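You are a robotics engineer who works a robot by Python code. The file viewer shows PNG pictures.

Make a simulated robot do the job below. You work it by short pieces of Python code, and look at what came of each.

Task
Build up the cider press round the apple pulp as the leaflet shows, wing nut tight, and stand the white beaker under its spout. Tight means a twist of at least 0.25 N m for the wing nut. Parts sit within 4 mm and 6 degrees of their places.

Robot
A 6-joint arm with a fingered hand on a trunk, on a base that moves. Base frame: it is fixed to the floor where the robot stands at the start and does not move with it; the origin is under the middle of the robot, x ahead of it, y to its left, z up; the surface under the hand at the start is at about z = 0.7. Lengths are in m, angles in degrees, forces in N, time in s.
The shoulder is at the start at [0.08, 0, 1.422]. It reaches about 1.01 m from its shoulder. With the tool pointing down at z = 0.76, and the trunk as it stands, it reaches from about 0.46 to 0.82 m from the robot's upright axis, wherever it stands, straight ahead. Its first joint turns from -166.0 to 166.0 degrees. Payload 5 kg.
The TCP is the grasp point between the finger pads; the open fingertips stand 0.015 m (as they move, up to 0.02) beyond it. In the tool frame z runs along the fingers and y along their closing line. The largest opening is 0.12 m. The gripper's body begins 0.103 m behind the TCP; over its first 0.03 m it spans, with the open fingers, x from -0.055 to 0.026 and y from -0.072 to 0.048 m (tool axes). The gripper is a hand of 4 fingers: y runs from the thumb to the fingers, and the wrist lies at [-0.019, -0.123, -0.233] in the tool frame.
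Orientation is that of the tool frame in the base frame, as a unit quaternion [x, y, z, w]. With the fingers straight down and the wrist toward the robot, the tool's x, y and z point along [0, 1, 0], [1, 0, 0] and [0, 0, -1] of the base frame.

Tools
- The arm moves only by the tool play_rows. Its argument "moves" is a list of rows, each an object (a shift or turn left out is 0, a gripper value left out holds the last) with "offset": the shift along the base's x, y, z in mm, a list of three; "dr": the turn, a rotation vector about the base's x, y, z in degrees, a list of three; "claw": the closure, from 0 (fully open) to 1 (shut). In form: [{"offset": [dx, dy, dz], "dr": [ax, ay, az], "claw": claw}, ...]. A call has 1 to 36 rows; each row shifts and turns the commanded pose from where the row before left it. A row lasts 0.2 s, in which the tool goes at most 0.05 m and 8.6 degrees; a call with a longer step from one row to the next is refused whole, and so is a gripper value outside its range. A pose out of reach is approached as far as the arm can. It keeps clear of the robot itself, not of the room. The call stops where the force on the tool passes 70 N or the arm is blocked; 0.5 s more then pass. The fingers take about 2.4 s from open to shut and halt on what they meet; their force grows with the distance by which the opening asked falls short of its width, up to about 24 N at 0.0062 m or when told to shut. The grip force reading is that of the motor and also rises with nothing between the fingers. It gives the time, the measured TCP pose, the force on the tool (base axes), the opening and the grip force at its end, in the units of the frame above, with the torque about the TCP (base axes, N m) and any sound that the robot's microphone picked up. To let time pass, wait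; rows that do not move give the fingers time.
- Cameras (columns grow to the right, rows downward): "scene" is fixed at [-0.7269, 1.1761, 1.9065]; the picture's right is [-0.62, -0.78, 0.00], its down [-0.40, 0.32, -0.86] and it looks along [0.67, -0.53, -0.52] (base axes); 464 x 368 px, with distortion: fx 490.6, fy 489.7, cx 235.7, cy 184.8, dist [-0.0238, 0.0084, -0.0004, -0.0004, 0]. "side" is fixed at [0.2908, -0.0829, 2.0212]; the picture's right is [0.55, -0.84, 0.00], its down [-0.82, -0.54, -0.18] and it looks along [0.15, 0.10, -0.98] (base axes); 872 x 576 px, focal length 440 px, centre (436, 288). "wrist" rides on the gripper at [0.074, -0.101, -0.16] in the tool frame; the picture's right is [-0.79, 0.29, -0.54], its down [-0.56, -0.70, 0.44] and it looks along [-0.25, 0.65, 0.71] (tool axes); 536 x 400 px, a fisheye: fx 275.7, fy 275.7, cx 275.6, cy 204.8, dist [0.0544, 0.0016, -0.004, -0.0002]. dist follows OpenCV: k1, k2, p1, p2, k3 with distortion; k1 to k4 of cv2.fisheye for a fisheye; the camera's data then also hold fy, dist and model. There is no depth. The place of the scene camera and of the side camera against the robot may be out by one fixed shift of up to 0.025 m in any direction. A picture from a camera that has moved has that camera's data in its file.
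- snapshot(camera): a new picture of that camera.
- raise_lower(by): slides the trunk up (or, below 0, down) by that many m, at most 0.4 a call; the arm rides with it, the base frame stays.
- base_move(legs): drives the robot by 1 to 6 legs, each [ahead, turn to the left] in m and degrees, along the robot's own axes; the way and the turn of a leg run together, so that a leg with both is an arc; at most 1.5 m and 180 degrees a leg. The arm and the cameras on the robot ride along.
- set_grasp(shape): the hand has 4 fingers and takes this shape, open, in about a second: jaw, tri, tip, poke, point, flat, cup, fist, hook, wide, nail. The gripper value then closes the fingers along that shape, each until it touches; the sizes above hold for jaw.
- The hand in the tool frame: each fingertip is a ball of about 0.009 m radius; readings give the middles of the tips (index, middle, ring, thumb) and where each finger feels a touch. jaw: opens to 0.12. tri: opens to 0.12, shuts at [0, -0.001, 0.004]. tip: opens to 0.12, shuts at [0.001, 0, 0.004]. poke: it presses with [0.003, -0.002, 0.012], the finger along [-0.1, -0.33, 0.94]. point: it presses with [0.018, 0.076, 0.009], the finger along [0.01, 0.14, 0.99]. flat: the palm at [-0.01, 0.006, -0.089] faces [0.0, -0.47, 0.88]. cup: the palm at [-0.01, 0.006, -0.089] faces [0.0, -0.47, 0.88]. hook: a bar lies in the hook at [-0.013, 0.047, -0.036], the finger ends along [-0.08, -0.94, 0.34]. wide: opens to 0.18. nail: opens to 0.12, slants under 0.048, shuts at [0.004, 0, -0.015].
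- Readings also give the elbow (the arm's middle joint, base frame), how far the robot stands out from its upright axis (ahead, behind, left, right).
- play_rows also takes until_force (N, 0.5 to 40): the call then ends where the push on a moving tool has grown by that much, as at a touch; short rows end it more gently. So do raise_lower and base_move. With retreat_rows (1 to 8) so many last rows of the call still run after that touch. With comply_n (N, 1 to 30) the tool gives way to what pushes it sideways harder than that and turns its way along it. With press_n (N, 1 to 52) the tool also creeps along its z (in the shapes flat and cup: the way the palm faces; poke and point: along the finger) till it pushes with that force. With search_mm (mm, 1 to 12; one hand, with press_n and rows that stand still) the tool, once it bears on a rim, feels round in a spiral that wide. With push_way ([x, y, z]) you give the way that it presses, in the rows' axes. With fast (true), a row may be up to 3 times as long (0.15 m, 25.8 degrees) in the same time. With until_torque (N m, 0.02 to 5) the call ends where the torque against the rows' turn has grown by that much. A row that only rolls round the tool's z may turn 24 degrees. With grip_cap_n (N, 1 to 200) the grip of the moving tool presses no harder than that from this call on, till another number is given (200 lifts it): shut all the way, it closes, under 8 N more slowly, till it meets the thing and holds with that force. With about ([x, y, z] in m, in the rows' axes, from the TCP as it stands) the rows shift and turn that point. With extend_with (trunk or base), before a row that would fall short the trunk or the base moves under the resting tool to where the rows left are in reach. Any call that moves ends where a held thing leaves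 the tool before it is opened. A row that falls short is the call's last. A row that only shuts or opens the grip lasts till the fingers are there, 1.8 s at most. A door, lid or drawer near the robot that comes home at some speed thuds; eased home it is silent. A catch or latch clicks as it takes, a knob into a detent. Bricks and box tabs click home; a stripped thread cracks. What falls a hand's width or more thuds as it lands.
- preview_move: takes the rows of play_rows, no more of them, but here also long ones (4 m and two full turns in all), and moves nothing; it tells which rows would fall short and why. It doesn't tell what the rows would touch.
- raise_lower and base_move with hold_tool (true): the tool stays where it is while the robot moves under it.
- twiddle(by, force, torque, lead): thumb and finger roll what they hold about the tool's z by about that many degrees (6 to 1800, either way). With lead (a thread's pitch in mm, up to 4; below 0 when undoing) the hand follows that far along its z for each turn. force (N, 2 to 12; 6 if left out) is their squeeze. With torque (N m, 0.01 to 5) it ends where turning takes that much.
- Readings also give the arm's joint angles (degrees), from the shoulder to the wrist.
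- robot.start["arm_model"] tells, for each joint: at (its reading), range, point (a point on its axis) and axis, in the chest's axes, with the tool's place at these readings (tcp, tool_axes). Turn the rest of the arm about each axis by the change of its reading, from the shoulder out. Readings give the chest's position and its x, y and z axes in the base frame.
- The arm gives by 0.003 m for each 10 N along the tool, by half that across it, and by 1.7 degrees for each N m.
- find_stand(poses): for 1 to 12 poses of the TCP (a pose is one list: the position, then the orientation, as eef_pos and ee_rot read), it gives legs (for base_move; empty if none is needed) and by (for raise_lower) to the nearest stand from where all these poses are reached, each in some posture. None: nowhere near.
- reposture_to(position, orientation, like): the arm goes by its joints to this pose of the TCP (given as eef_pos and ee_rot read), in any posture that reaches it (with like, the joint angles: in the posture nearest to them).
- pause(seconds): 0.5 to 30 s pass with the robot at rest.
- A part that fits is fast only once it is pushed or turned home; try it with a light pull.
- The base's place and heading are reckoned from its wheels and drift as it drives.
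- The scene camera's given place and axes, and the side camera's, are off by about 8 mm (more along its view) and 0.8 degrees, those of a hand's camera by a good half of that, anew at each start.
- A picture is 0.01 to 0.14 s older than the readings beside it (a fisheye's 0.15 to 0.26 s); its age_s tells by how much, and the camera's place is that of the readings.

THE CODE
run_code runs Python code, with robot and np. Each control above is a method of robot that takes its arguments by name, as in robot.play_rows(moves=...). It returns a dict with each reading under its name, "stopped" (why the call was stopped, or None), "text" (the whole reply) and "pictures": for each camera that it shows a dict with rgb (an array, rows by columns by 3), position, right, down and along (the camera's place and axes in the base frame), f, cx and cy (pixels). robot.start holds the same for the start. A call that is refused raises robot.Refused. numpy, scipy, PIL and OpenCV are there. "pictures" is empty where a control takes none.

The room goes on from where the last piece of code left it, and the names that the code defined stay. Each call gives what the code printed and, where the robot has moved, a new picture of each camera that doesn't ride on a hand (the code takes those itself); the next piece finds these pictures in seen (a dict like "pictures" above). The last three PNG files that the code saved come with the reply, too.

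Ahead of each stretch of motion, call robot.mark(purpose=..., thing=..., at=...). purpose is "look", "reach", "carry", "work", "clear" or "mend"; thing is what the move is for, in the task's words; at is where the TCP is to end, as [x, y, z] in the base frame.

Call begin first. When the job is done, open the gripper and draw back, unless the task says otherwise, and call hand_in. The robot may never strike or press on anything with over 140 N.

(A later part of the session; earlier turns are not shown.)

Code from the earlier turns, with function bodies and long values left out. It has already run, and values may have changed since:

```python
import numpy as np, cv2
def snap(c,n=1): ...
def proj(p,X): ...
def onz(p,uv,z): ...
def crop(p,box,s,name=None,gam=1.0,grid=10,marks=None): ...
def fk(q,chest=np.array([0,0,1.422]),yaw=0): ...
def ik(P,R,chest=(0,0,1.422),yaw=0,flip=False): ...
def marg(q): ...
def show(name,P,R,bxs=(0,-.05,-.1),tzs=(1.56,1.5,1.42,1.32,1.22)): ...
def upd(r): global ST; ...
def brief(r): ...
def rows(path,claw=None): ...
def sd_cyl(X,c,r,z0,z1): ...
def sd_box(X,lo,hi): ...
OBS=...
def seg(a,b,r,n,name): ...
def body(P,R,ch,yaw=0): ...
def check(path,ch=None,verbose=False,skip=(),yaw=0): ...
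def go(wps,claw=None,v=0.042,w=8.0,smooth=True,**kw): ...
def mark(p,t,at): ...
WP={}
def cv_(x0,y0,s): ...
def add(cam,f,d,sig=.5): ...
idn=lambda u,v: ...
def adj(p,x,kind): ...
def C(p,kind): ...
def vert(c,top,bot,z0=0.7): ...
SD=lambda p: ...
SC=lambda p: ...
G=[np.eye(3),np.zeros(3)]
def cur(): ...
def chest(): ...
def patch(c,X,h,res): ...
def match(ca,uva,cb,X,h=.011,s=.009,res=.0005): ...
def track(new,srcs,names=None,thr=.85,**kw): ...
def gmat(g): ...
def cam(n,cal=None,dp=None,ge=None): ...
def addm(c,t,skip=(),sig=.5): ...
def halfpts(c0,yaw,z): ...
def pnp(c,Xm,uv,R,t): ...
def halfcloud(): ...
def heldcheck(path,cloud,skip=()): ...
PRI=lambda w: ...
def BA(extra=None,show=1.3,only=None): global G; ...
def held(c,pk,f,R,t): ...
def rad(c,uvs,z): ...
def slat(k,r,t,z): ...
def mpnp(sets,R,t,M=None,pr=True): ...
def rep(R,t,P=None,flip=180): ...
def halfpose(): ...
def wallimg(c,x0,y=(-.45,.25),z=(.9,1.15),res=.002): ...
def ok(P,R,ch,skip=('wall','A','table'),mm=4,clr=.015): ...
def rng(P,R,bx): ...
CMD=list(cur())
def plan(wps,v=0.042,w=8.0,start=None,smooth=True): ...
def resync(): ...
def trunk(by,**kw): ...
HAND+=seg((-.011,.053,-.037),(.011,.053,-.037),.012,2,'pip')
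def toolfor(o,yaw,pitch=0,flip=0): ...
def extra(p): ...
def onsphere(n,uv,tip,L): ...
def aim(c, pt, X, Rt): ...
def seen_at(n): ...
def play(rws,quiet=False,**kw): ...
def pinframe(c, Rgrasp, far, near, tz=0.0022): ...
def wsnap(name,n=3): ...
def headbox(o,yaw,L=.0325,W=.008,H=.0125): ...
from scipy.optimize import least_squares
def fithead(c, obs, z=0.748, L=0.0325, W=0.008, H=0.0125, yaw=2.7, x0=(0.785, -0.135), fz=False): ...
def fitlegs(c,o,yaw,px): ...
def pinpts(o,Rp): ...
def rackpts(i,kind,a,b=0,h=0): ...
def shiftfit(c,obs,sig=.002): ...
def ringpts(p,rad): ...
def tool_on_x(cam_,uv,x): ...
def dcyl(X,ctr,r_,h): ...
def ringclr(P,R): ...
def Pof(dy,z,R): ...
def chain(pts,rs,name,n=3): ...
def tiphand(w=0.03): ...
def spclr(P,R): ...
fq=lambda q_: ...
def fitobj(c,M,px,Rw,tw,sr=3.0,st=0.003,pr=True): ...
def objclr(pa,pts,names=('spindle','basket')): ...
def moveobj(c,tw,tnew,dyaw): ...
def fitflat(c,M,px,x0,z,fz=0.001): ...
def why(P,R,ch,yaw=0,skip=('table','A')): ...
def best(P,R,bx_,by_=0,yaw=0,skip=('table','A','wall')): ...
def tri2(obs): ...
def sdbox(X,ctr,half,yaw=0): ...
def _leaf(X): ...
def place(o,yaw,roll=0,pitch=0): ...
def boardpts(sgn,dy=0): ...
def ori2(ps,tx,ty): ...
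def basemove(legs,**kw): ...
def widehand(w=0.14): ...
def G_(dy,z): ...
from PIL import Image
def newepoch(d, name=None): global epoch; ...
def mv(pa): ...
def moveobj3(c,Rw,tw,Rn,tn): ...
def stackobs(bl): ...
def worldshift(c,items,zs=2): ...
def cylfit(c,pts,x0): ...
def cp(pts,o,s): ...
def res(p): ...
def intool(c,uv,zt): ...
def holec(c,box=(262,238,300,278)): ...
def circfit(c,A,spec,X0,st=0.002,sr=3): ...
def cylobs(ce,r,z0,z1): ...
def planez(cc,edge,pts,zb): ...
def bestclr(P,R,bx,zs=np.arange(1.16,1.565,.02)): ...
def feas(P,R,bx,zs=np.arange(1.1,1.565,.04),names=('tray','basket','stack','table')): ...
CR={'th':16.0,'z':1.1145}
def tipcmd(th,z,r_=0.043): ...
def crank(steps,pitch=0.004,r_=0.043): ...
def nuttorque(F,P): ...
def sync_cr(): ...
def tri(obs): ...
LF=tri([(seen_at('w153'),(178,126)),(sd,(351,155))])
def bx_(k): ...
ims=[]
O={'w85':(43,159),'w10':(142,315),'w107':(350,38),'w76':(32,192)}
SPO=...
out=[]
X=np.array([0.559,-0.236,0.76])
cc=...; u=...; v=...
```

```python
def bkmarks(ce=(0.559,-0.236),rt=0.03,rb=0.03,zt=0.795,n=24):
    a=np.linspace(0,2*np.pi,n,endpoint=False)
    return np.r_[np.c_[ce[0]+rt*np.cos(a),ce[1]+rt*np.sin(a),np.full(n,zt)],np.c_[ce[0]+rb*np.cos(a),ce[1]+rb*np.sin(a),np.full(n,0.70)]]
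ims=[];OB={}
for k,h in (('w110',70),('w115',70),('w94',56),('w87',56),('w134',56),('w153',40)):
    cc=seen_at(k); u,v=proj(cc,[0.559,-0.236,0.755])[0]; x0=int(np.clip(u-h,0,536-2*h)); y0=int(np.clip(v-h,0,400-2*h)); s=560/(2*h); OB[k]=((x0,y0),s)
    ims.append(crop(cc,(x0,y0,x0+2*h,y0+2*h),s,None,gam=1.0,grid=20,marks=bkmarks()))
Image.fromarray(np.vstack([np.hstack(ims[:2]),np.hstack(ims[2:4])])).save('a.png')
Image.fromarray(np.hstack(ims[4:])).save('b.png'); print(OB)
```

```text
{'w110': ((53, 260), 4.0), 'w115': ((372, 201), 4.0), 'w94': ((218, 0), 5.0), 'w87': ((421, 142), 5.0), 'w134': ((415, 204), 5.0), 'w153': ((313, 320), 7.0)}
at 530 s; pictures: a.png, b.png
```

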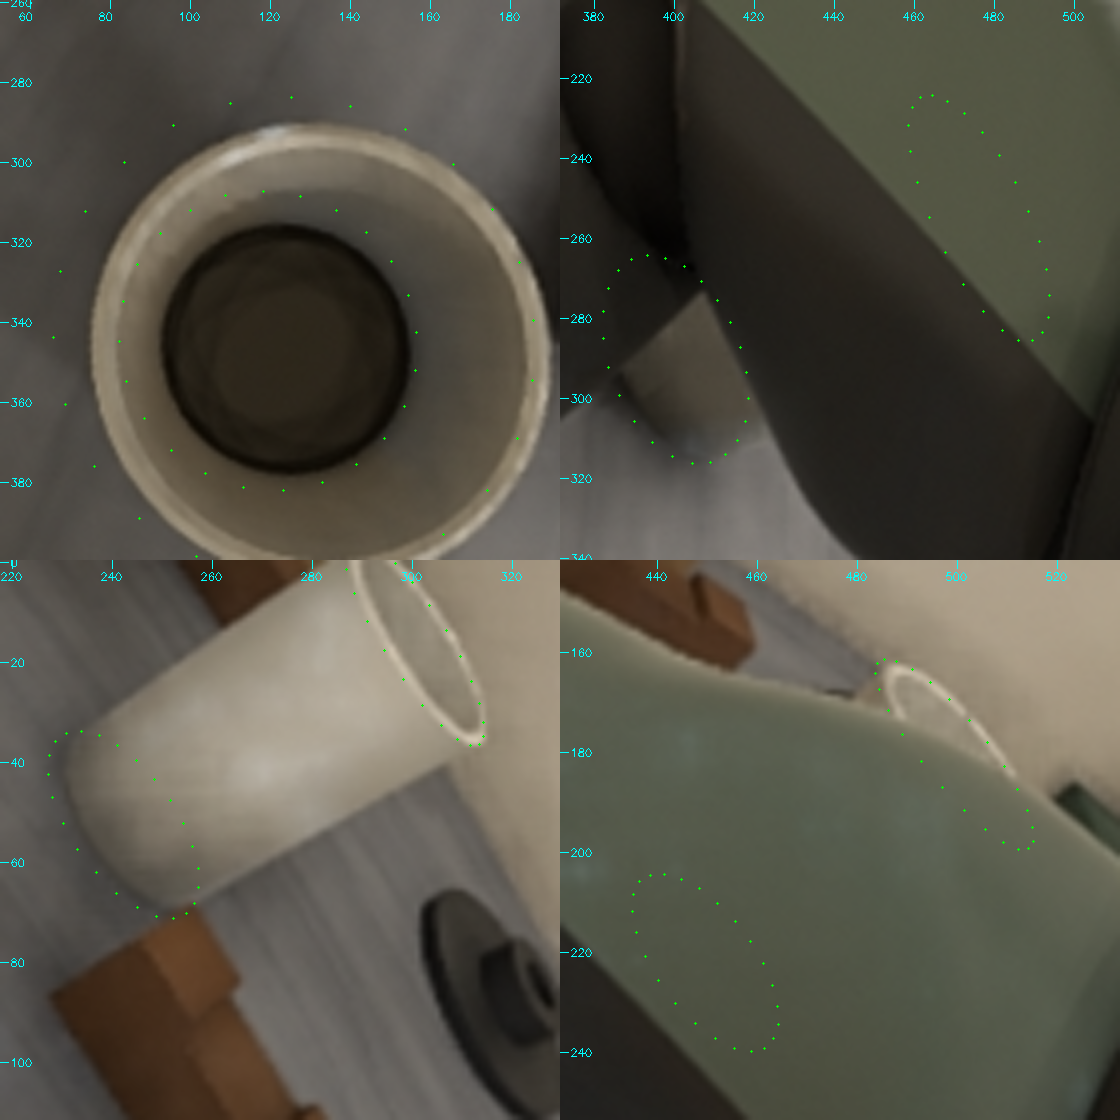

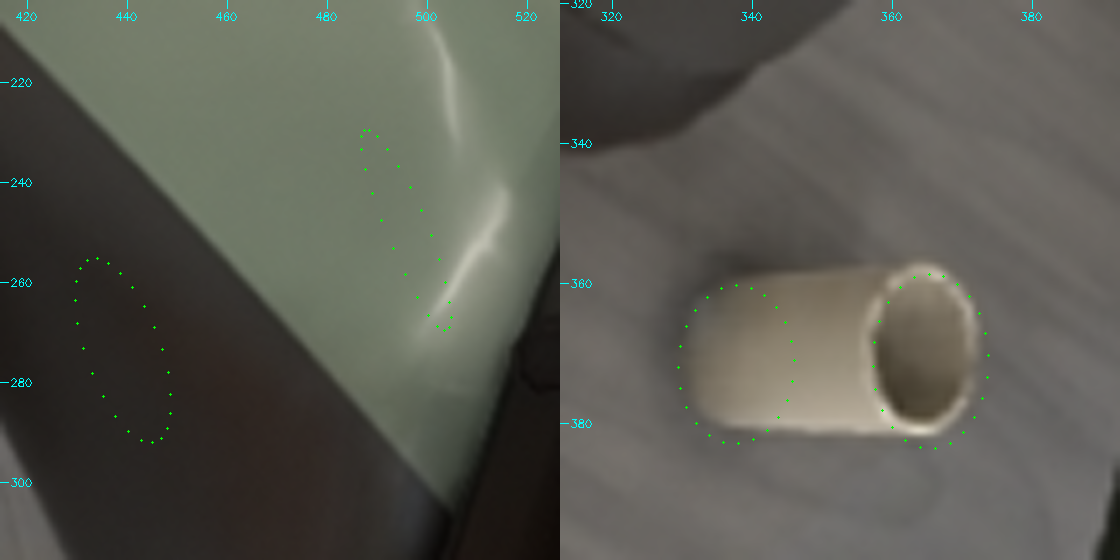

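```python
RIM={'w110':[(92,345),(125,228),(200,150),(315,123),(430,152),(515,235),(551,365),(520,490),(130,475)],
'w94':[(486,170),(476,186),(440,168),(395,110),(362,40),(470,100),(430,35)],
'w87':[(326,120),(337,103),(375,120),(425,170)],
'w153':[(307,340),(325,285),(365,263),(405,295),(418,350),(400,412),(360,435),(320,405)]}
def rimres(p,obs):
    a=np.linspace(0,2*np.pi,720); X=np.c_[p[0]+p[2]*np.cos(a),p[1]+p[2]*np.sin(a),np.full(720,p[3])]; out=[]
    for cc,uv in obs:
        U=proj(cc,X); d=np.linalg.norm(uv[:,None]-U[None],axis=2).min(1); sc=np.linalg.norm(np.r_[p[:2],p[3]]-cc['position'])/275*1000
        out+=list(d*sc)
    return np.array(out)
obs=[(seen_at(k),cp(v,*OB[k])) for k,v in RIM.items()]
for sel in ([0,1,2],[0,1,2,3]):
    s=least_squares(rimres,[0.561,-0.237,0.029,0.795],args=([obs[i] for i in sel],),x_scale=0.001,diff_step=1e-3,loss='soft_l1'); print(s.x,np.round(s.fun,1))
```

```text
[ 0.5551 -0.2359  0.0289  0.7969] [0.4 0.4 0.1 0.5 0.3 0.6 0.9 0.1 0.4 0.3 1.4 2.1 1.6 0.1 1.2 0.9 0.2 0.8 1.1 0.8]
[ 0.5557 -0.235   0.0292  0.7965] [1.8 1.4 0.4 0.3 0.3 0.2 0.1 0.4 1.8 0.8 1.9 2.  1.4 0.3 1.5 1.  1.1 0.1 1.2 1.1 3.5 6.9 7.6 1.6 2.6 6.1 6.2 0.6]
at 530 s; pictures: none, as the robot has not moved
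```

```python
BK=np.array([0.5553,-0.2357]); BT=np.array([0.2150,0.1560])
def boxobs(lo,hi):
    lo=np.array(lo);hi=np.array(hi)
    def f(X):
        q=np.abs(np.atleast_2d(X)-(lo+hi)/2)-(hi-lo)/2
        return np.linalg.norm(np.maximum(q,0),axis=1)+np.minimum(q.max(1),0)
    return f
OBS['spout']=boxobs((0.222,0.139,0.814),(0.27,0.176,0.84))
OBS['nut']=cylobs((0.3945,0.161),0.056,1.07,1.105)
OBS['beaker']=cylobs(BK,0.029,0.70,0.797)
OBS['footR']=cylobs((0.33,0.04),0.035,0.70,0.80); OBS['footL']=cylobs((0.323,0.275),0.035,0.70,0.80)
def trihand(w):
    return [x for x in widehand(w) if x[2]!='ring']+chain([(-.033,-.005,-.075),(-.0345,-.007,-.052),(-.036,.022,-.034),(-.036,.032,-.084)],[.009,.0095,.0105,.012],'ring')
CHb=np.array([-0.18,0.004,1.385])
for az in (0,10,20,25,30,40):
    Rb=ori2(az-90,0,45); hd=np.array([np.cos(np.radians(az)),np.sin(np.radians(az)),0])
    HAND[:]=trihand(0.1)
    print(az,[ (lambda q:(None if q is None else (round(marg(q)),round(fk(q,np.zeros(3))[2][3][0],3))))(body(np.array(P),Rb,CHb)[0]) for P in (np.r_[BK,0.762],[0.4,-0.17,0.80],[0.27,-0.08,0.80],[0.21,0.04,0.775],np.r_[BT,0.762],np.r_[BT,0.762]-0.09*hd+[0,0,.06])])
```

```text
0 [(54, np.float64(0.238)), (47, np.float64(0.065)), (33, np.float64(-0.06)), (14, np.float64(-0.002)), (8, np.float64(0.067)), (-8, np.float64(0.069))]
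10 [(62, np.float64(0.225)), (46, np.float64(0.054)), (31, np.float64(-0.084)), (20, np.float64(-0.028)), (13, np.float64(0.051)), (-1, np.float64(0.065))]
20 [(62, np.float64(0.222)), (46, np.float64(0.055)), (31, np.float64(-0.09)), (26, np.float64(-0.063)), (18, np.float64(0.034)), (8, np.float64(0.061))]
25 [(61, np.float64(0.223)), (46, np.float64(0.059)), (31, np.float64(-0.085)), (30, np.float64(-0.084)), (21, np.float64(0.024)), (13, np.float64(0.055))]
30 [(60, np.float64(0.227)), (47, np.float64(0.065)), (31, np.float64(-0.075)), (29, np.float64(-0.107)), (24, np.float64(0.012)), (16, np.float64(0.045))]
40 [(54, np.float64(0.24)), (50, np.float64(0.083)), (32, np.float64(-0.045)), (27, np.float64(-0.143)), (32, np.float64(-0.018)), (22, np.float64(-0.016))]
at 530 s; pictures: none, as the robot has not moved
```

```python
def ev(P,R,ch):
    q=body(np.array(P,float),R,np.array(ch))[0]
    if q is None: return None
    return (round(marg(q)),int(round(q[3])),int(round(1000*fk(q,np.zeros(3))[2][3][0])))
for bx in (-0.26,-0.30,-0.34):
  for cz in (1.22,1.30,1.38):
    for az0,az in ((15,15),(20,30)):
        hd=np.array([np.cos(np.radians(az)),np.sin(np.radians(az)),0])
        pts=(np.r_[BK,0.762],[0.4,-0.17,0.80],[0.27,-0.08,0.80],[0.21,0.04,0.775],np.r_[BT,0.762],np.r_[BT,0.762]-0.09*hd+[0,0,.06])
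        azs=[az0,az0,(az0+az)/2,az,az,az]
        print(bx,cz,az0,az,[ev(P,ori2(a-90,0,45),[bx,0.004,cz]) for P,a in zip(pts,azs)])
```

```text
-0.26 1.22 15 15 [(66, 76, 287), (33, 114, 152), (12, 135, 11), (12, 135, -17), (18, 124, 59), (4, 140, 44)]
-0.26 1.22 20 30 [(67, 76, 285), (33, 114, 150), (12, 135, 7), (9, 138, -62), (18, 129, 20), (0, 147, -18)]
-0.26 1.3 15 15 [(61, 63, 287), (43, 104, 130), (24, 123, -12), (25, 122, -29), (26, 112, 50), (11, 129, 30)]
-0.26 1.3 20 30 [(61, 63, 285), (43, 104, 129), (23, 124, -16), (22, 125, -73), (30, 117, 11), (12, 135, -33)]
-0.26 1.38 15 15 [(39, 41, 313), (56, 91, 126), (37, 110, -14), (36, 108, -24), (25, 98, 53), (19, 116, 27)]
-0.26 1.38 20 30 [(39, 41, 311), (56, 91, 125), (36, 111, -17), (36, 111, -65), (37, 103, 15), (26, 121, -33)]
-0.3 1.22 15 15 [(64, 66, 323), (39, 108, 186), (17, 130, 53), (16, 131, 13), (22, 120, 77), (9, 137, 47)]
-0.3 1.22 20 30 [(64, 66, 321), (39, 108, 185), (17, 130, 48), (13, 134, -23), (21, 126, 40), (3, 144, -12)]
-0.3 1.3 15 15 [(48, 50, 330), (49, 98, 167), (28, 119, 29), (28, 119, -2), (31, 108, 66), (18, 126, 29)]
-0.3 1.3 20 30 [(48, 50, 328), (49, 98, 165), (28, 119, 24), (25, 122, -38), (33, 114, 29), (15, 132, -33)]
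-0.3 1.38 15 15 [None, (62, 85, 165), (41, 106, 25), (40, 105, 1), (28, 94, 69), (25, 114, 25)]
-0.3 1.38 20 30 [None, (62, 85, 163), (41, 106, 20), (39, 108, -32), (41, 100, 33), (28, 119, -35)]
-0.34 1.22 15 15 [(51, 53, 362), (46, 101, 221), (23, 124, 94), (21, 126, 47), (26, 116, 99), (13, 134, 60)]
-0.34 1.22 20 30 [(51, 53, 359), (46, 101, 218), (22, 125, 88), (17, 130, 17), (25, 122, 66), (6, 141, 9)]
-0.34 1.3 15 15 [(27, 29, 385), (57, 90, 204), (34, 113, 69), (32, 115, 30), (34, 104, 88), (22, 123, 39)]
-0.34 1.3 20 30 [(27, 29, 382), (56, 91, 202), (33, 114, 63), (29, 118, 0), (37, 110, 53), (18, 129, -16)]
-0.34 1.38 15 15 [None, (70, 77, 204), (46, 101, 65), (44, 101, 32), (31, 90, 91), (30, 111, 33)]
-0.34 1.38 20 30 [None, (70, 77, 202), (46, 101, 59), (43, 104, 3), (45, 96, 57), (31, 116, -21)]
at 530 s; pictures: none, as the robot has not moved
```

```python
AZ=15; Rb=ori2(AZ-90,0,45); hd=np.array([np.cos(np.radians(AZ)),np.sin(np.radians(AZ)),0]); zt_=Rb[:,2]
ZG=0.765
GP=np.r_[BK,ZG]-0.002*hd     # tri: the axis about 2 mm ahead of the TCP
PRE=GP-0.12*zt_
DZ=-0.175
Rn=CMD[1].copy()
# leg 1: off the wing, up, over to the beaker's side
back=tipcmd(CR['th']+16,CR['z']+0.001)
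w1=[(back,Rn,0.008),(back+[-0.004,0.003,0.03],Rn,0.02),(back+[0,-0.01,0.065],Rn,0.03),(np.array([0.44,0.02,1.165]),ori2(-15,0,12)),(np.array([0.46,-0.15,1.11]),ori2(-50,0,32)),(PRE-[0,0,DZ],Rb)]
p1=plan(w1,v=0.045,w=8.0)
HAND[:]=tiphand(0.0)
check(p1[4:]); check(p1[7:])
HAND[:]=trihand(0.12)
for dz in (0,-0.09,DZ): print(why(PRE-[0,0,DZ]+[0,0,dz],Rb,chest()+[0,0,dz]))
CH1=chest()+[0,0,DZ]
p2=plan([(GP,Rb)],v=0.03,start=(PRE,Rb)); check(p2,CH1)
HAND[:]=trihand(0.058); print(why(GP,Rb,CH1,skip=()))
HAND[:]=widehand(0.058); print(why(GP,Rb,CH1,skip=()))
CH2=CH1+[-0.16,0,0]
TP=np.r_[BT,ZG]-0.002*hd
st=GP+[-0.16,0,0.035]
p3=plan([(np.array([0.27,-0.09,ZG+0.035]),Rb),(np.array([0.208,0.03,ZG+0.015]),Rb),(TP+[-0.006,-0.06,0.008],Rb),(TP+[0,0,0.008],Rb,0.02)],start=(st,Rb))
HAND[:]=trihand(0.058); check(p3,CH2,skip=('beaker',))
for w_ in (0.058,0.085,0.12):
    HAND[:]=trihand(w_); print(w_,why(TP,Rb,CH2,skip=('beaker',)))
print(robot.preview_move(moves=[dict(d,offset=[float(a) for a in G[0].T@np.array(d['offset'])],dr=[float(a) for a in G[0].T@np.array(d['dr'])]) for d in rows(p1)])['text'])
```

```text
rows 15 joint margin (np.float64(15.5), 2, array([-15.,  16.,   0., 120.,  -3., -99.,   7.])) elbow (np.float64(0.147), np.float64(-0.033), 13) {'spindle': (0.029, 'thumb', 0), 'plate': (0.044, 'thumb', 0), 'nut': (0.01, 'index', 0)}
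rows 12 joint margin (np.float64(15.8), 0, array([-10.,  16.,   0., 121.,  -2., -99.,  10.])) elbow (np.float64(0.147), np.float64(-0.033), 10) {'nut': (0.046, 'index', 0)}
(52, 95, {})
(52, 95, {})
(52, 95, {})
rows 6 joint margin (np.float64(52.0), 0, array([ 28.,   5.,   0.,  95.,  -5., -45.,  65.])) elbow (np.float64(0.148), np.float64(-0.036), 0) {'table': (0.043, 'middle', 6), 'beaker': (0.016, 'ring', 6)}
(64, 66, {'beaker': (0, 'thumb')})
(64, 66, {'beaker': (0, 'thumb')})
rows 15 joint margin (np.float64(33.1), 15, array([-39.,  -4.,   0.,  93., -54., -73., 139.])) elbow (np.float64(0.031), np.float64(-0.016), 9) {'tray': (0.022, 'index', 15), 'spout': (0.031, 'index', 15)}
0.058 (32, 91, {})
0.085 (32, 91, {})
0.12 (32, 91, {})
every row is in reach
fingertips at the last pose, as now bent (base frame): [[0.48, -0.259, 1.026], [0.429, -0.27, 1.055], [0.407, -0.272, 1.047], [0.447, -0.265, 1.065]]
at 530 s; pictures: scene, side
```

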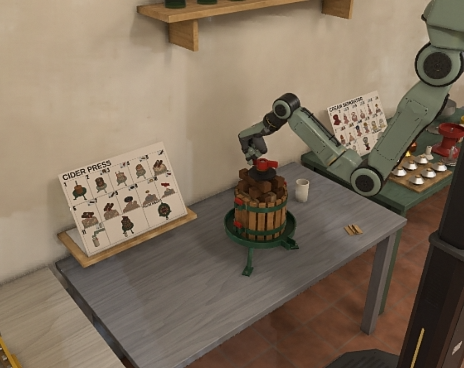

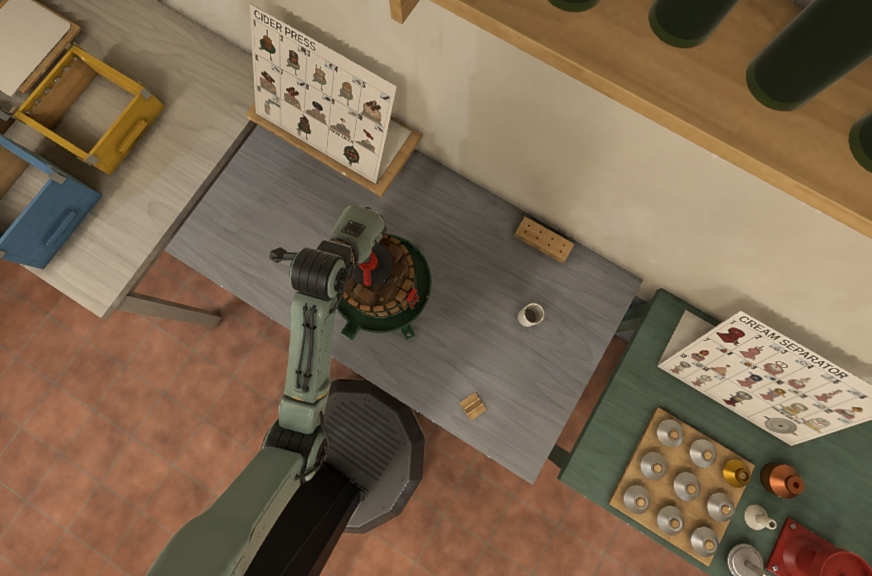

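```python
back=tipcmd(CR['th']+21,CR['z']+0.001)
w1=[(back,Rn,0.009),(back+[-0.003,0.002,0.03],Rn,0.02),(back+[0,-0.01,0.065],Rn,0.03)]
p1=plan(w1,v=0.045,w=8.0)
mark('clear','wing nut',p1[-1][0])
r=play(rows(p1))
if not r['stopped']:
    c=wsnap('w154')
    p1b=plan([(np.array([0.44,0.02,1.165]),ori2(-15,0,12)),(np.array([0.46,-0.15,1.11]),ori2(-50,0,32)),(PRE-[0,0,DZ],Rb)],v=0.045,w=8.0)
    mark('reach','white beaker',GP)
    r=play(rows(p1b))
    if not r['stopped']:
        r=upd(robot.set_grasp(shape='tri')); brief(r); print(r['fingertips'])
        r=trunk(DZ)
        c2=wsnap('w155')
        Image.fromarray(c['rgb']).resize((1072,800),Image.BICUBIC).save('a.png')
        crop(c2,(0,0,536,400),2,'b.png',grid=50,marks=bkmarks(BK,0.029,0.029,0.797))
```

```text
t 531.4 stop: None P [0.4081 0.1878 1.1621] zax [-0.0063 -0.0078 -0.9999] yax [ 0.9782  0.2076 -0.0078] F [-1.2, -0.4, -0.7] T [0.01, 0.05, 0.01] w 0.0 g 0.0 chest 1.5546
    joint angles: [-19.5, 17.2, 0.0, 119.6, -4.6, -100.6, 4.9]
    joints allow a turn about the tool's z of: [50.0, -70.0]
    off cmd mm [ 2.3 -0.8 -1.6] deg [ 0.1 -0.1 -0.2]
t 534.8 stop: None P [ 0.475  -0.2584  1.0256] zax [ 0.6858  0.1827 -0.7045] yax [ 0.2523 -0.9676 -0.0053] F [-0.1, 0.3, -0.4] T [-0.01, -0.01, 0.0] w 0.0 g 0.1 chest 1.5546
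    joint angles: [27.3, 5.4, 0.0, 95.1, -5.4, -45.2, 65.8]
    joints allow a turn about the tool's z of: [130.0, -20.0]
    off cmd mm [ 3.5 -0.2  0.7] deg [ 0.3 -0.1 -0.4]
t 535.7 stop: None P [ 0.475  -0.2587  1.0252] zax [ 0.6858  0.1827 -0.7045] yax [ 0.2523 -0.9676 -0.0053] F [-0.7, 0.9, 0.1] T [0.02, 0.03, 0.04] w 0.1133 g 0.0 chest 1.5546
    joint angles: [27.2, 5.4, 0.0, 95.1, -5.4, -45.2, 65.8]
[[0.0098, 0.059, 0.0075], [-0.012, 0.0626, 0.0046], [-0.0336, -0.0076, -0.0651], [-0.0002, -0.0663, 0.0027]]
t 538.5 stop: None P [ 0.475  -0.2599  0.8506] zax [ 0.6858  0.1827 -0.7045] yax [ 0.2523 -0.9676 -0.0053] F [0.0, 0.6, -0.2] T [0.01, -0.02, -0.02] w 0.1137 g 0.1 chest 1.3792
    joint angles: [27.2, 5.3, 0.0, 95.2, -5.5, -45.2, 65.9]
    off cmd mm [ 3.6 -1.7  0.7]
at 540 s; pictures: scene, side, a.png, b.png
```

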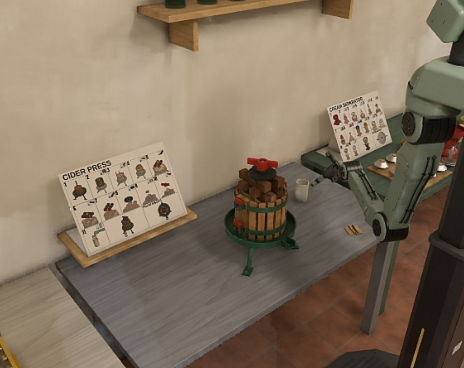

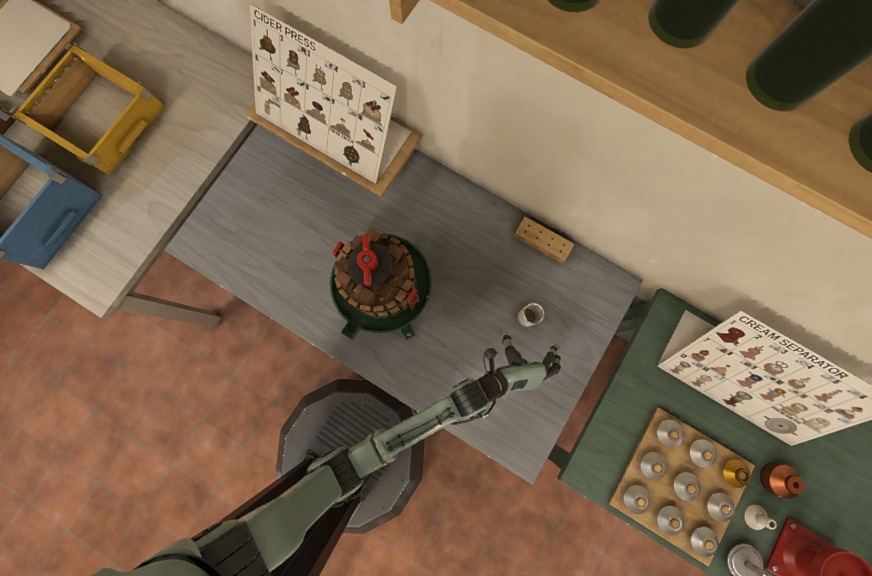

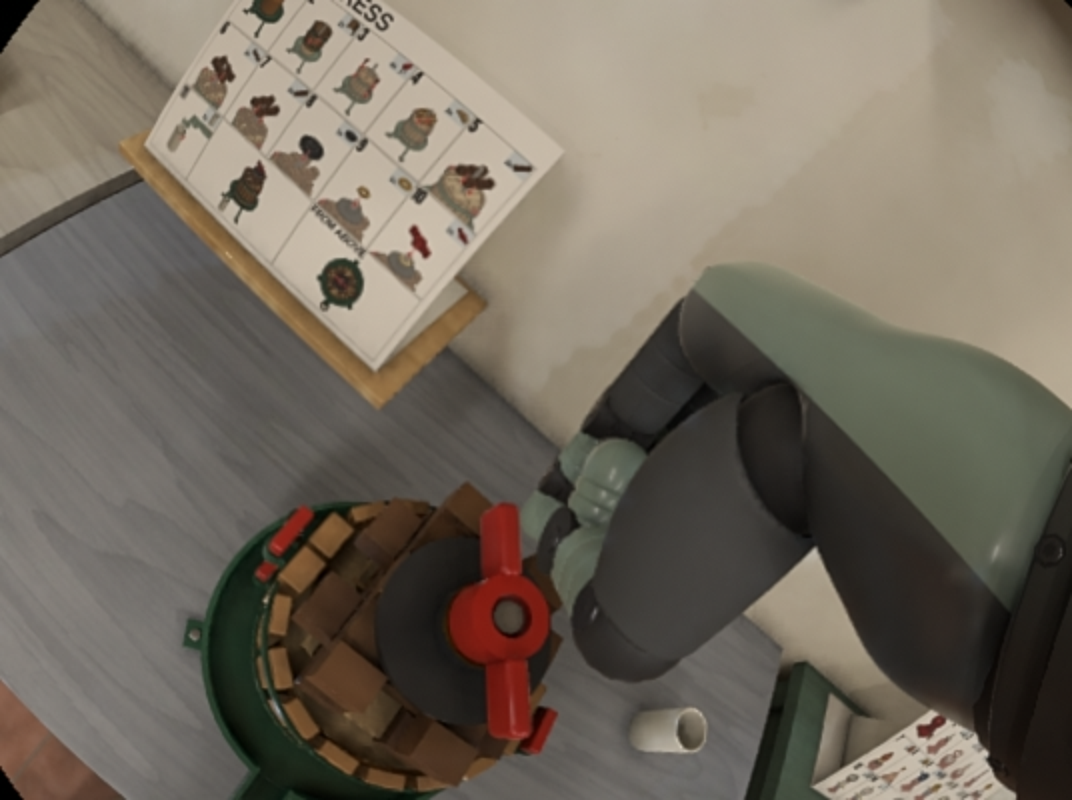

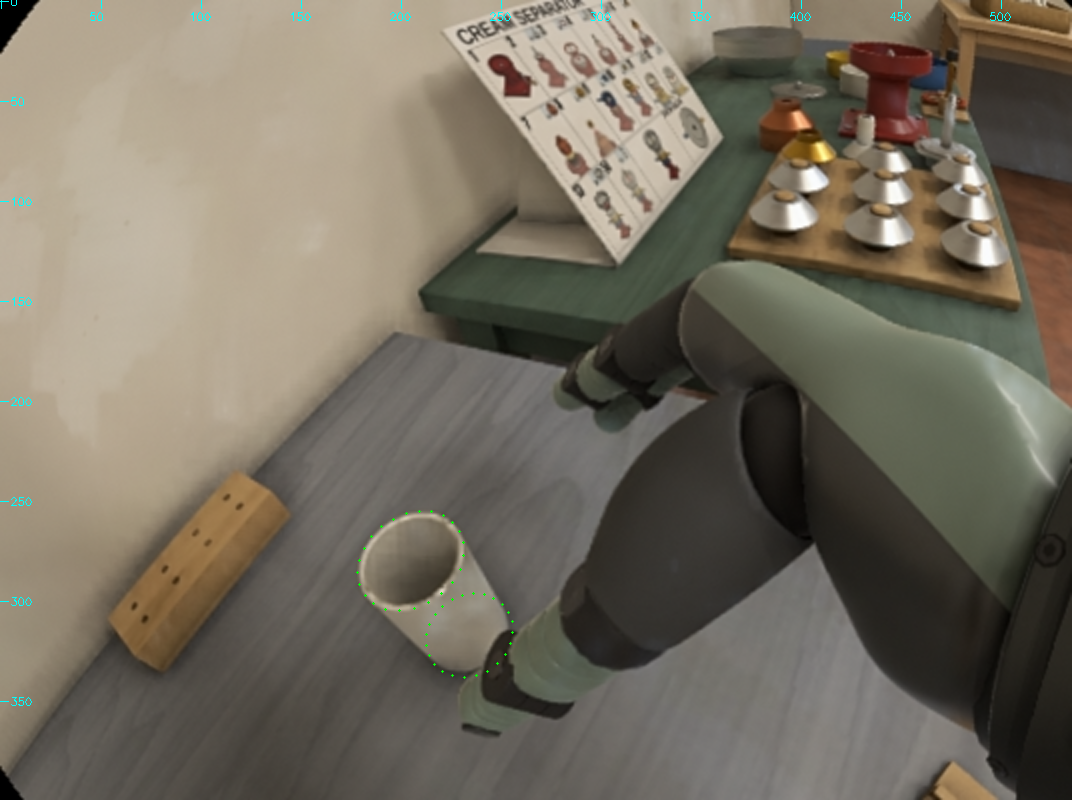

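```python
print(c2['P'],c2['Pr'],CMD[0])
eo=c2['P']-CMD[0]; print(eo)
tgt=GP-np.clip(eo,-0.004,0.004)*[0.6,0.6,0.5]
p2=plan([(tgt-0.03*zt_,Rb,0.035),(tgt,Rb,0.018)])
mark('reach','white beaker',GP)
r=play(rows(p2,claw=lambda s:0.22*s)+[{'claw':0.22}],grip_cap_n=9)
print(r['fingertips'],r.get('touch'))
c=wsnap('w156'); print(c['P'],GP)
crop(c,(140,150,380,400),4,'a.png',grid=20,marks=bkmarks(BK,0.029,0.029,0.797))
```

```text
[ 0.4725 -0.2601  0.8499] [ 0.475  -0.2599  0.8506] [ 0.4714 -0.2582  0.8499]
[ 0.0011 -0.002   0.    ]
t 542.1 stop: None P [ 0.5567 -0.236   0.7637] zax [ 0.6858  0.1827 -0.7045] yax [ 0.2523 -0.9676 -0.0053] F [-0.5, -0.4, 0.2] T [0.0, -0.01, 0.01] w 0.0964 g 4.0 chest 1.3792
    joint angles: [20.2, 16.4, 0.0, 65.9, -20.3, -28.8, 84.0]
    joints allow a turn about the tool's z of: [110.0, -10.0]
    off cmd mm [ 4.  -0.9 -1.3] deg [ 0.3 -0.1 -0.4]
[[0.0108, 0.057, 0.0049], [-0.0118, 0.054, 0.005], [-0.0319, -0.0084, -0.0678], [-0.0005, -0.0546, 0.0036]] None
[ 0.5558 -0.2346  0.7636] [ 0.5534 -0.2362  0.765 ]
at 542 s; pictures: scene, side, a.png
```

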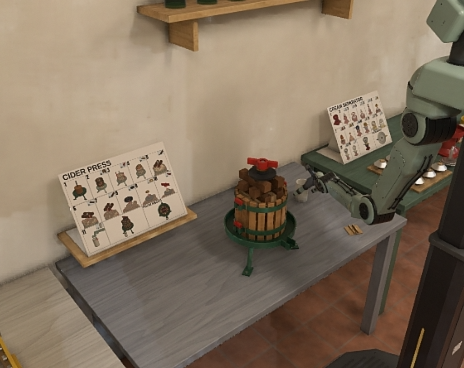

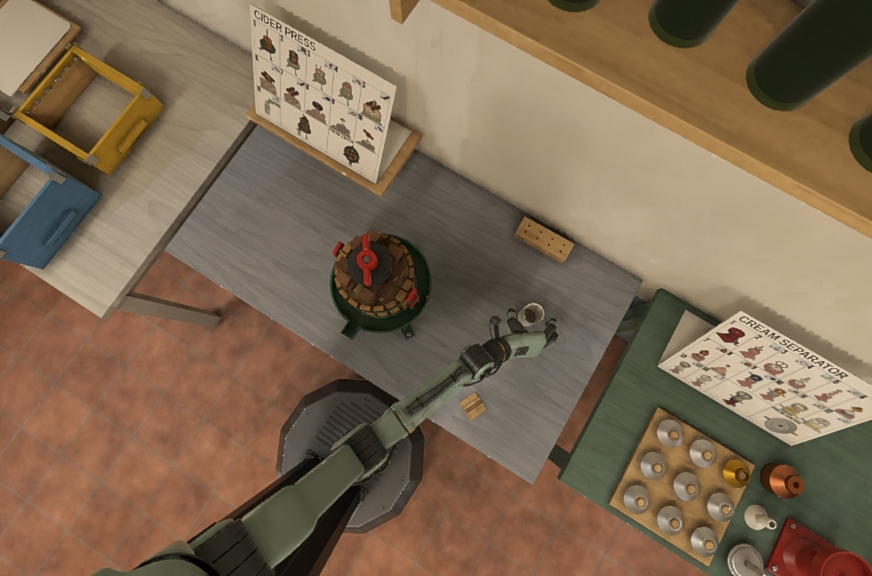

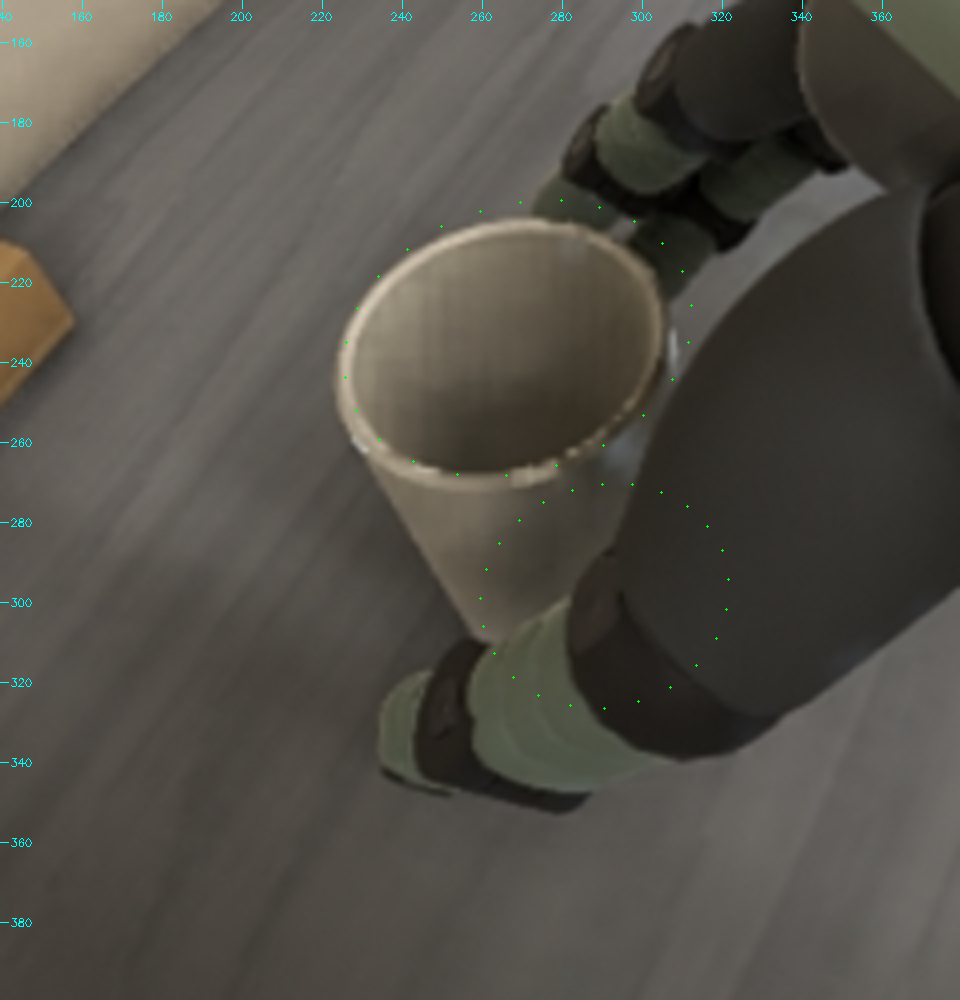

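```python
uv=cp([(334,385),(360,300),(440,238),(530,217),(620,243),(668,320),(640,412),(560,468),(470,490),(385,467)],(140,150),4)
def fitrim(c,uv,x0,z=0.797,r_=0.029,free=False):
    if free: s=least_squares(lambda p:rimres([p[0],p[1],r_,p[2]],[(c,uv)]),[x0[0],x0[1],z],x_scale=0.001,diff_step=1e-3)
    else: s=least_squares(lambda p:rimres([p[0],p[1],r_,z],[(c,uv)]),x0[:2],x_scale=0.001,diff_step=1e-3)
    print(s.x,np.round(s.fun,1)); return s.x
a=fitrim(c,uv,BK); b=fitrim(c,uv,BK,free=True)
for X in (a,b):
    d=np.r_[X[:2],0]-np.r_[c['P'][:2],0]; print('ahead',d@hd,'to fingers',d@Rb[:,1])
```

```text
[ 0.5565 -0.2321] [1.2 1.  1.  0.8 1.2 1.1 0.3 0.8 0.4 0.7]
[ 0.5601 -0.2353  0.7909] [0.1 0.3 0.2 0.4 0.1 0.1 0.5 0.2 0.3 0.2]
ahead 0.0013376148944156503 to fingers -0.0021521087868126543
ahead 0.003982492807628078 to fingers 0.0018246662559769865
at 542 s; pictures: none, as the robot has not moved
```

```python
r=play([{'claw':0.45},{'claw':1.0},{}],grip_cap_n=9)
print(r['fingertips'],r.get('touch'),r['ft_force'])
c=wsnap('w157'); print(c['P'],GP); cg=c
crop(c,(140,150,380,400),4,'a.png',grid=20,marks=bkmarks(BK,0.029,0.029,0.797))
```

```text
t 545.0 stop: None P [ 0.5568 -0.2361  0.7636] zax [ 0.6842  0.1833 -0.7059] yax [ 0.2541 -0.9672 -0.0048] F [0.3, -0.9, 0.3] T [-0.03, 0.02, 0.01] w 0.0485 g 8.8 chest 1.3792
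    mean force: [0.13, -0.2, -0.01]
    touch: [[0.0087, 0.0266, 0.0036], [-0.0096, 0.0259, 0.0046], -, [-0.0007, -0.0289, 0.0028]]
    joint angles: [20.2, 16.4, 0.0, 65.9, -20.4, -28.8, 84.0]
    joints allow a turn about the tool's z of: [110.0, -10.0]
    off cmd mm [ 4.1 -1.  -1.4] deg [ 0.3 -0.  -0.3]
[[0.0111, 0.0329, 0.0047], [-0.0114, 0.0338, 0.0046], [-0.0326, -0.0078, -0.073], [0.0, -0.0359, 0.0034]] [[0.0087, 0.0266, 0.0036], [-0.0096, 0.0259, 0.0046], None, [-0.0007, -0.0289, 0.0028]] [0.3, -0.9, 0.3]
[ 0.5559 -0.2346  0.7635] [ 0.5534 -0.2362  0.765 ]
at 545 s; pictures: scene, side, a.png
```

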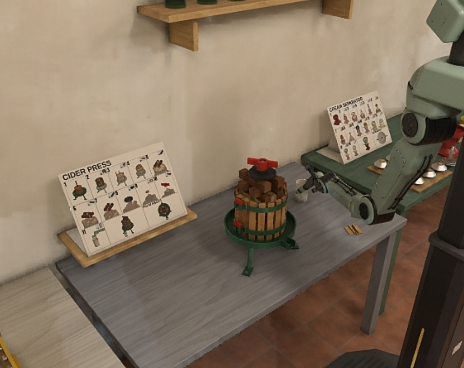

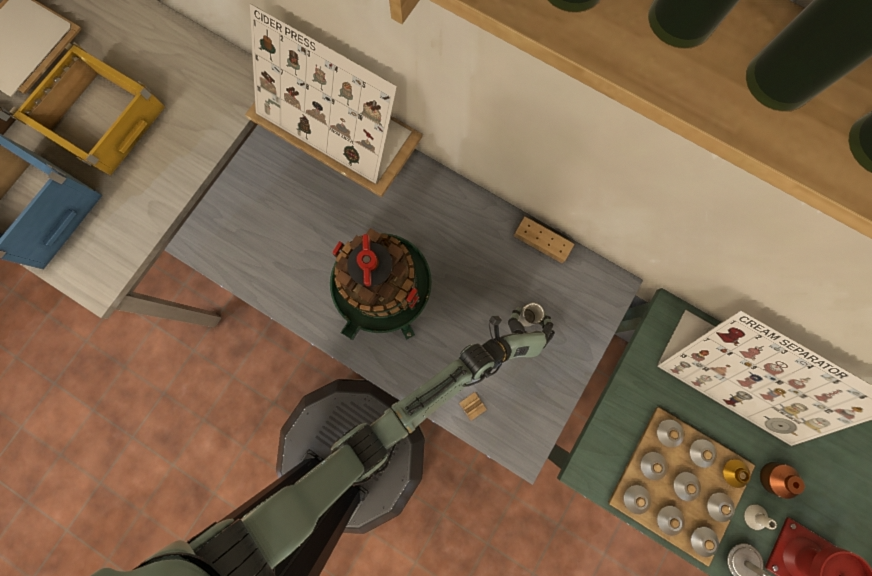

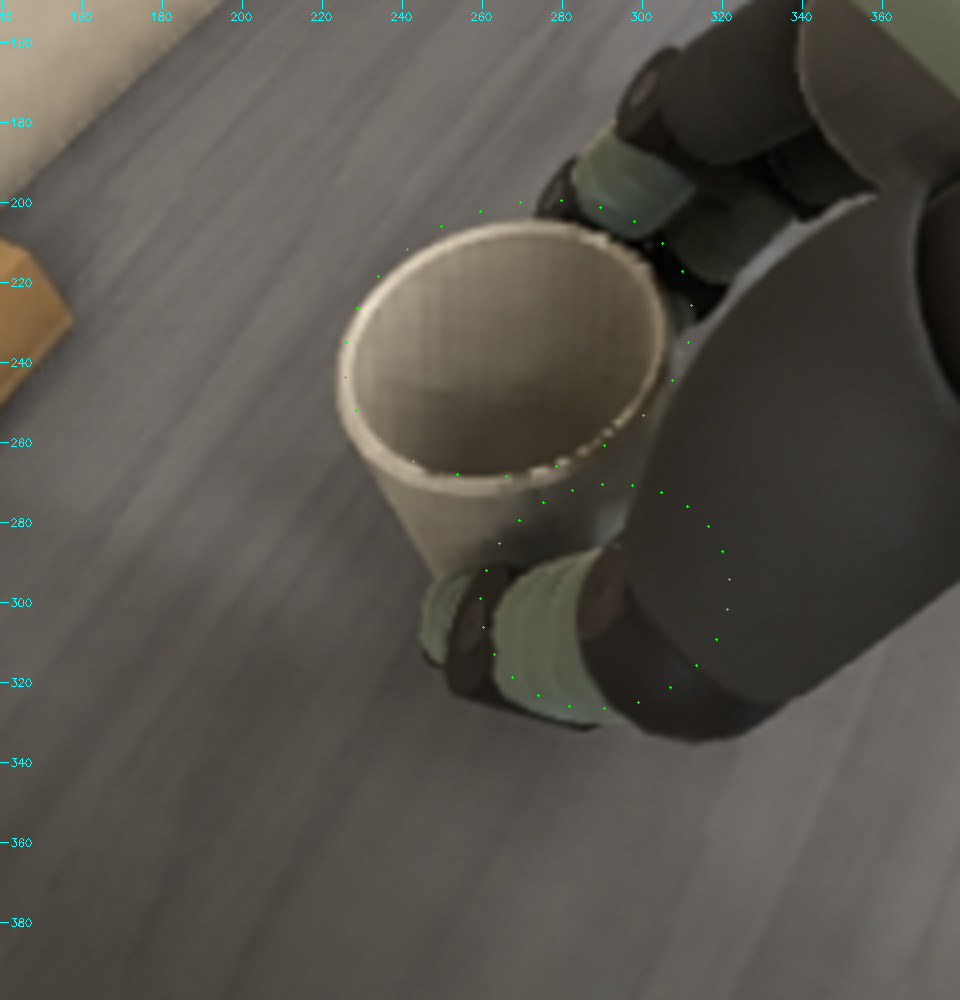

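```python
print(WP['w157'].keys())
out=[]
for k in WP:
    cc=seen_at(k); n=0
    for X in ([-0.62,0,0.0],[-0.62,0.3,0.0],[-0.62,-0.3,0.0],[-0.62,0,0.7],[-0.62,-0.3,0.7],[-0.62,0.3,0.7]):
        X=np.array(X); u,v=proj(cc,X)[0]
        if 5<u<531 and 5<v<395 and (X-cc['position'])@cc['along']>0: n+=1
    if n: out.append((n,k))
print(out)
sc=SC(snap('scene',1)); sd=SD(snap('side',1))
for nm,p in(('scene',sc),('side',sd)): print(nm,np.round(proj(p,[[-0.48,0,0],[-0.64,0,0],[-0.64,0.3,0],[-0.64,-0.3,0],[-0.5,0.34,0],[-0.5,-0.34,0]])))
```

```text
dict_keys(['position', 'right', 'down', 'along', 'f', 'cx', 'cy', 'fy', 'dist', 'model', 'age_s', 'rgb', 'f32', 'P', 'R', 'tips', 'q', 'cmd'])
[(6, 'w2'), (6, 'w3'), (6, 'w4'), (6, 'w5'), (6, 'w6'), (1, 'w106'), (1, 'w107')]
scene [[440. 501.]
 [481. 540.]
 [432. 607.]
 [522. 484.]
 [387. 575.]
 [492. 450.]]
side [[317. 508.]
 [295. 542.]
 [238. 500.]
 [353. 585.]
 [251. 465.]
 [380. 560.]]
at 545 s; pictures: none, as the robot has not moved
```

```python
a=np.linspace(0,2*np.pi,60)
FP=np.c_[-0.34+0.30*np.cos(a),0.34*np.sin(a),0*a]
crop(seen_at('w3'),(0,0,536,400),2,'a.png',gam=0.7,grid=50,marks=FP)
crop(sd,(150,330,520,576),3,'b.png',gam=0.7,grid=50,marks=FP)
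```

```text
at 545 s; pictures: a.png, b.png
```

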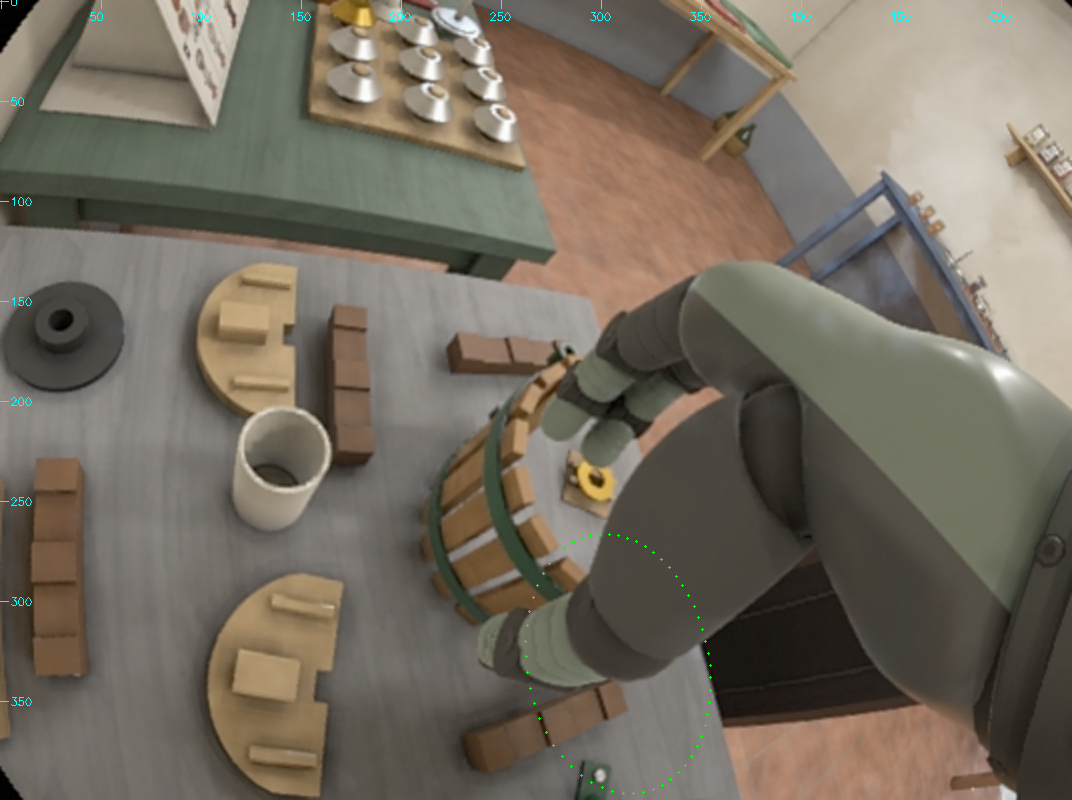

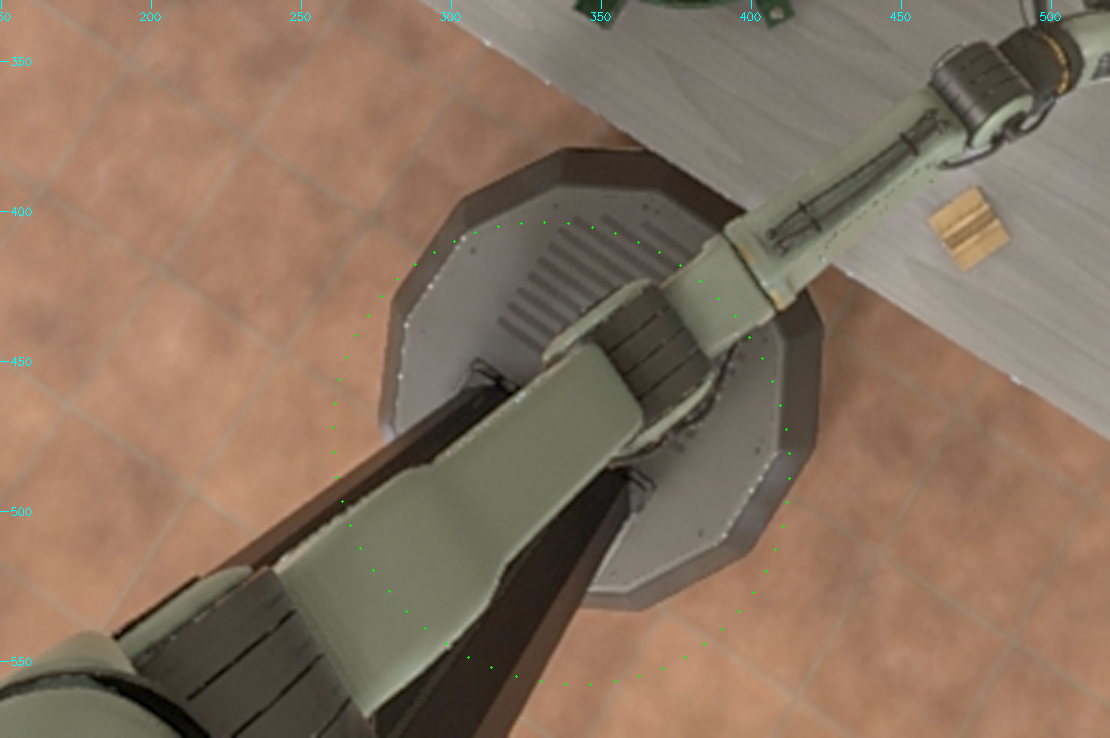

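```python
leg=onz(seen_at('w3'),np.array([[476,391.]]),0.0)[0]; print('nearest furniture leg',leg)
assert leg[0]<-0.9
# beaker in the tool frame, as it stands on the table
uv=cp([(335,390),(360,305),(440,242),(530,220),(620,247),(668,325),(640,415),(560,472),(470,496),(385,472)],(140,150),4)
b=fitrim(cg,uv,BK,r_=0.0282,free=True)
BKtool=cg['R'].T@(np.array([b[0],b[1],b[2]])-cg['P']); BKup=cg['R'].T@np.array([0,0,1.]); ZGRIP=cg['P'][2]; RIMZ=b[2]; print(BKtool,BKup)
mark('carry','white beaker',TP)
p=plan([(CMD[0]+[0,0,0.012],CMD[1],0.01),(CMD[0]+[-0.01,0.005,0.038],CMD[1],0.025)])
r=play(rows(p)); print(r.get('touch'))
if not r['stopped'] and r['grip_width']>0.045:
    r=basemove([[-0.16,0]]); print(r.get('touch'),r['grip_width'])
    c=wsnap('w158')
    crop(c,(140,150,380,400),4,'a.png',grid=20)
    print(c['P'],c['Pr'],CMD[0])
```

```text
nearest furniture leg [-2.1499  1.1898  0.    ]
[ 0.5576 -0.2327  0.794 ] [0.1 0.2 0.2 0.6 0.2 0.1 0.3 0.3 0.5 0.3]
[ 0.0232 -0.0016 -0.02  ] [ 0.71   -0.0047 -0.7042]
t 546.4 stop: None P [ 0.5449 -0.2326  0.8036] zax [ 0.6848  0.1808 -0.706 ] yax [ 0.2516 -0.9678 -0.0038] F [-0.1, -0.2, -1.3] T [0.04, -0.01, 0.01] w 0.0487 g 9.3 chest 1.3792
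    touch: [[0.0095, 0.0267, 0.0027], [-0.0101, 0.027, 0.0043], -, [-0.0011, -0.0288, 0.0019]]
    joint angles: [20.2, 13.2, 0.0, 77.1, -16.3, -36.5, 79.2]
    joints allow a turn about the tool's z of: [140.0, -20.0]
    off cmd mm [ 2.2 -2.6  0.6] deg [ 0.2 -0.  -0.4]
[[0.0095, 0.0267, 0.0027], [-0.0101, 0.027, 0.0043], None, [-0.0011, -0.0288, 0.0019]]
t 548.3 stop: None P [ 0.3803 -0.2305  0.8054] zax [ 0.6858  0.1827 -0.7045] yax [ 0.2523 -0.9676 -0.0053] F [-0.4, -0.8, -1.1] T [0.02, 0.03, 0.01] w 0.0487 g 9.0 chest 1.3794
    touch: [[0.0082, 0.0271, 0.0023], [-0.0098, 0.0265, 0.0044], -, [-0.0006, -0.0292, 0.0016]]
    joint angles: [20.3, 13.2, 0.0, 77.0, -16.3, -36.4, 79.2]
    base [-0.3421, 0.0018, 0.2] chest [-0.3455  0.0067  1.3794]
[[0.0082, 0.0271, 0.0023], [-0.0098, 0.0265, 0.0044], None, [-0.0006, -0.0292, 0.0016]] 0.0487
[ 0.3806 -0.23    0.8037] [ 0.3803 -0.2305  0.8054] [ 0.3781 -0.228   0.8048]
at 548 s; pictures: scene, side, a.png
```

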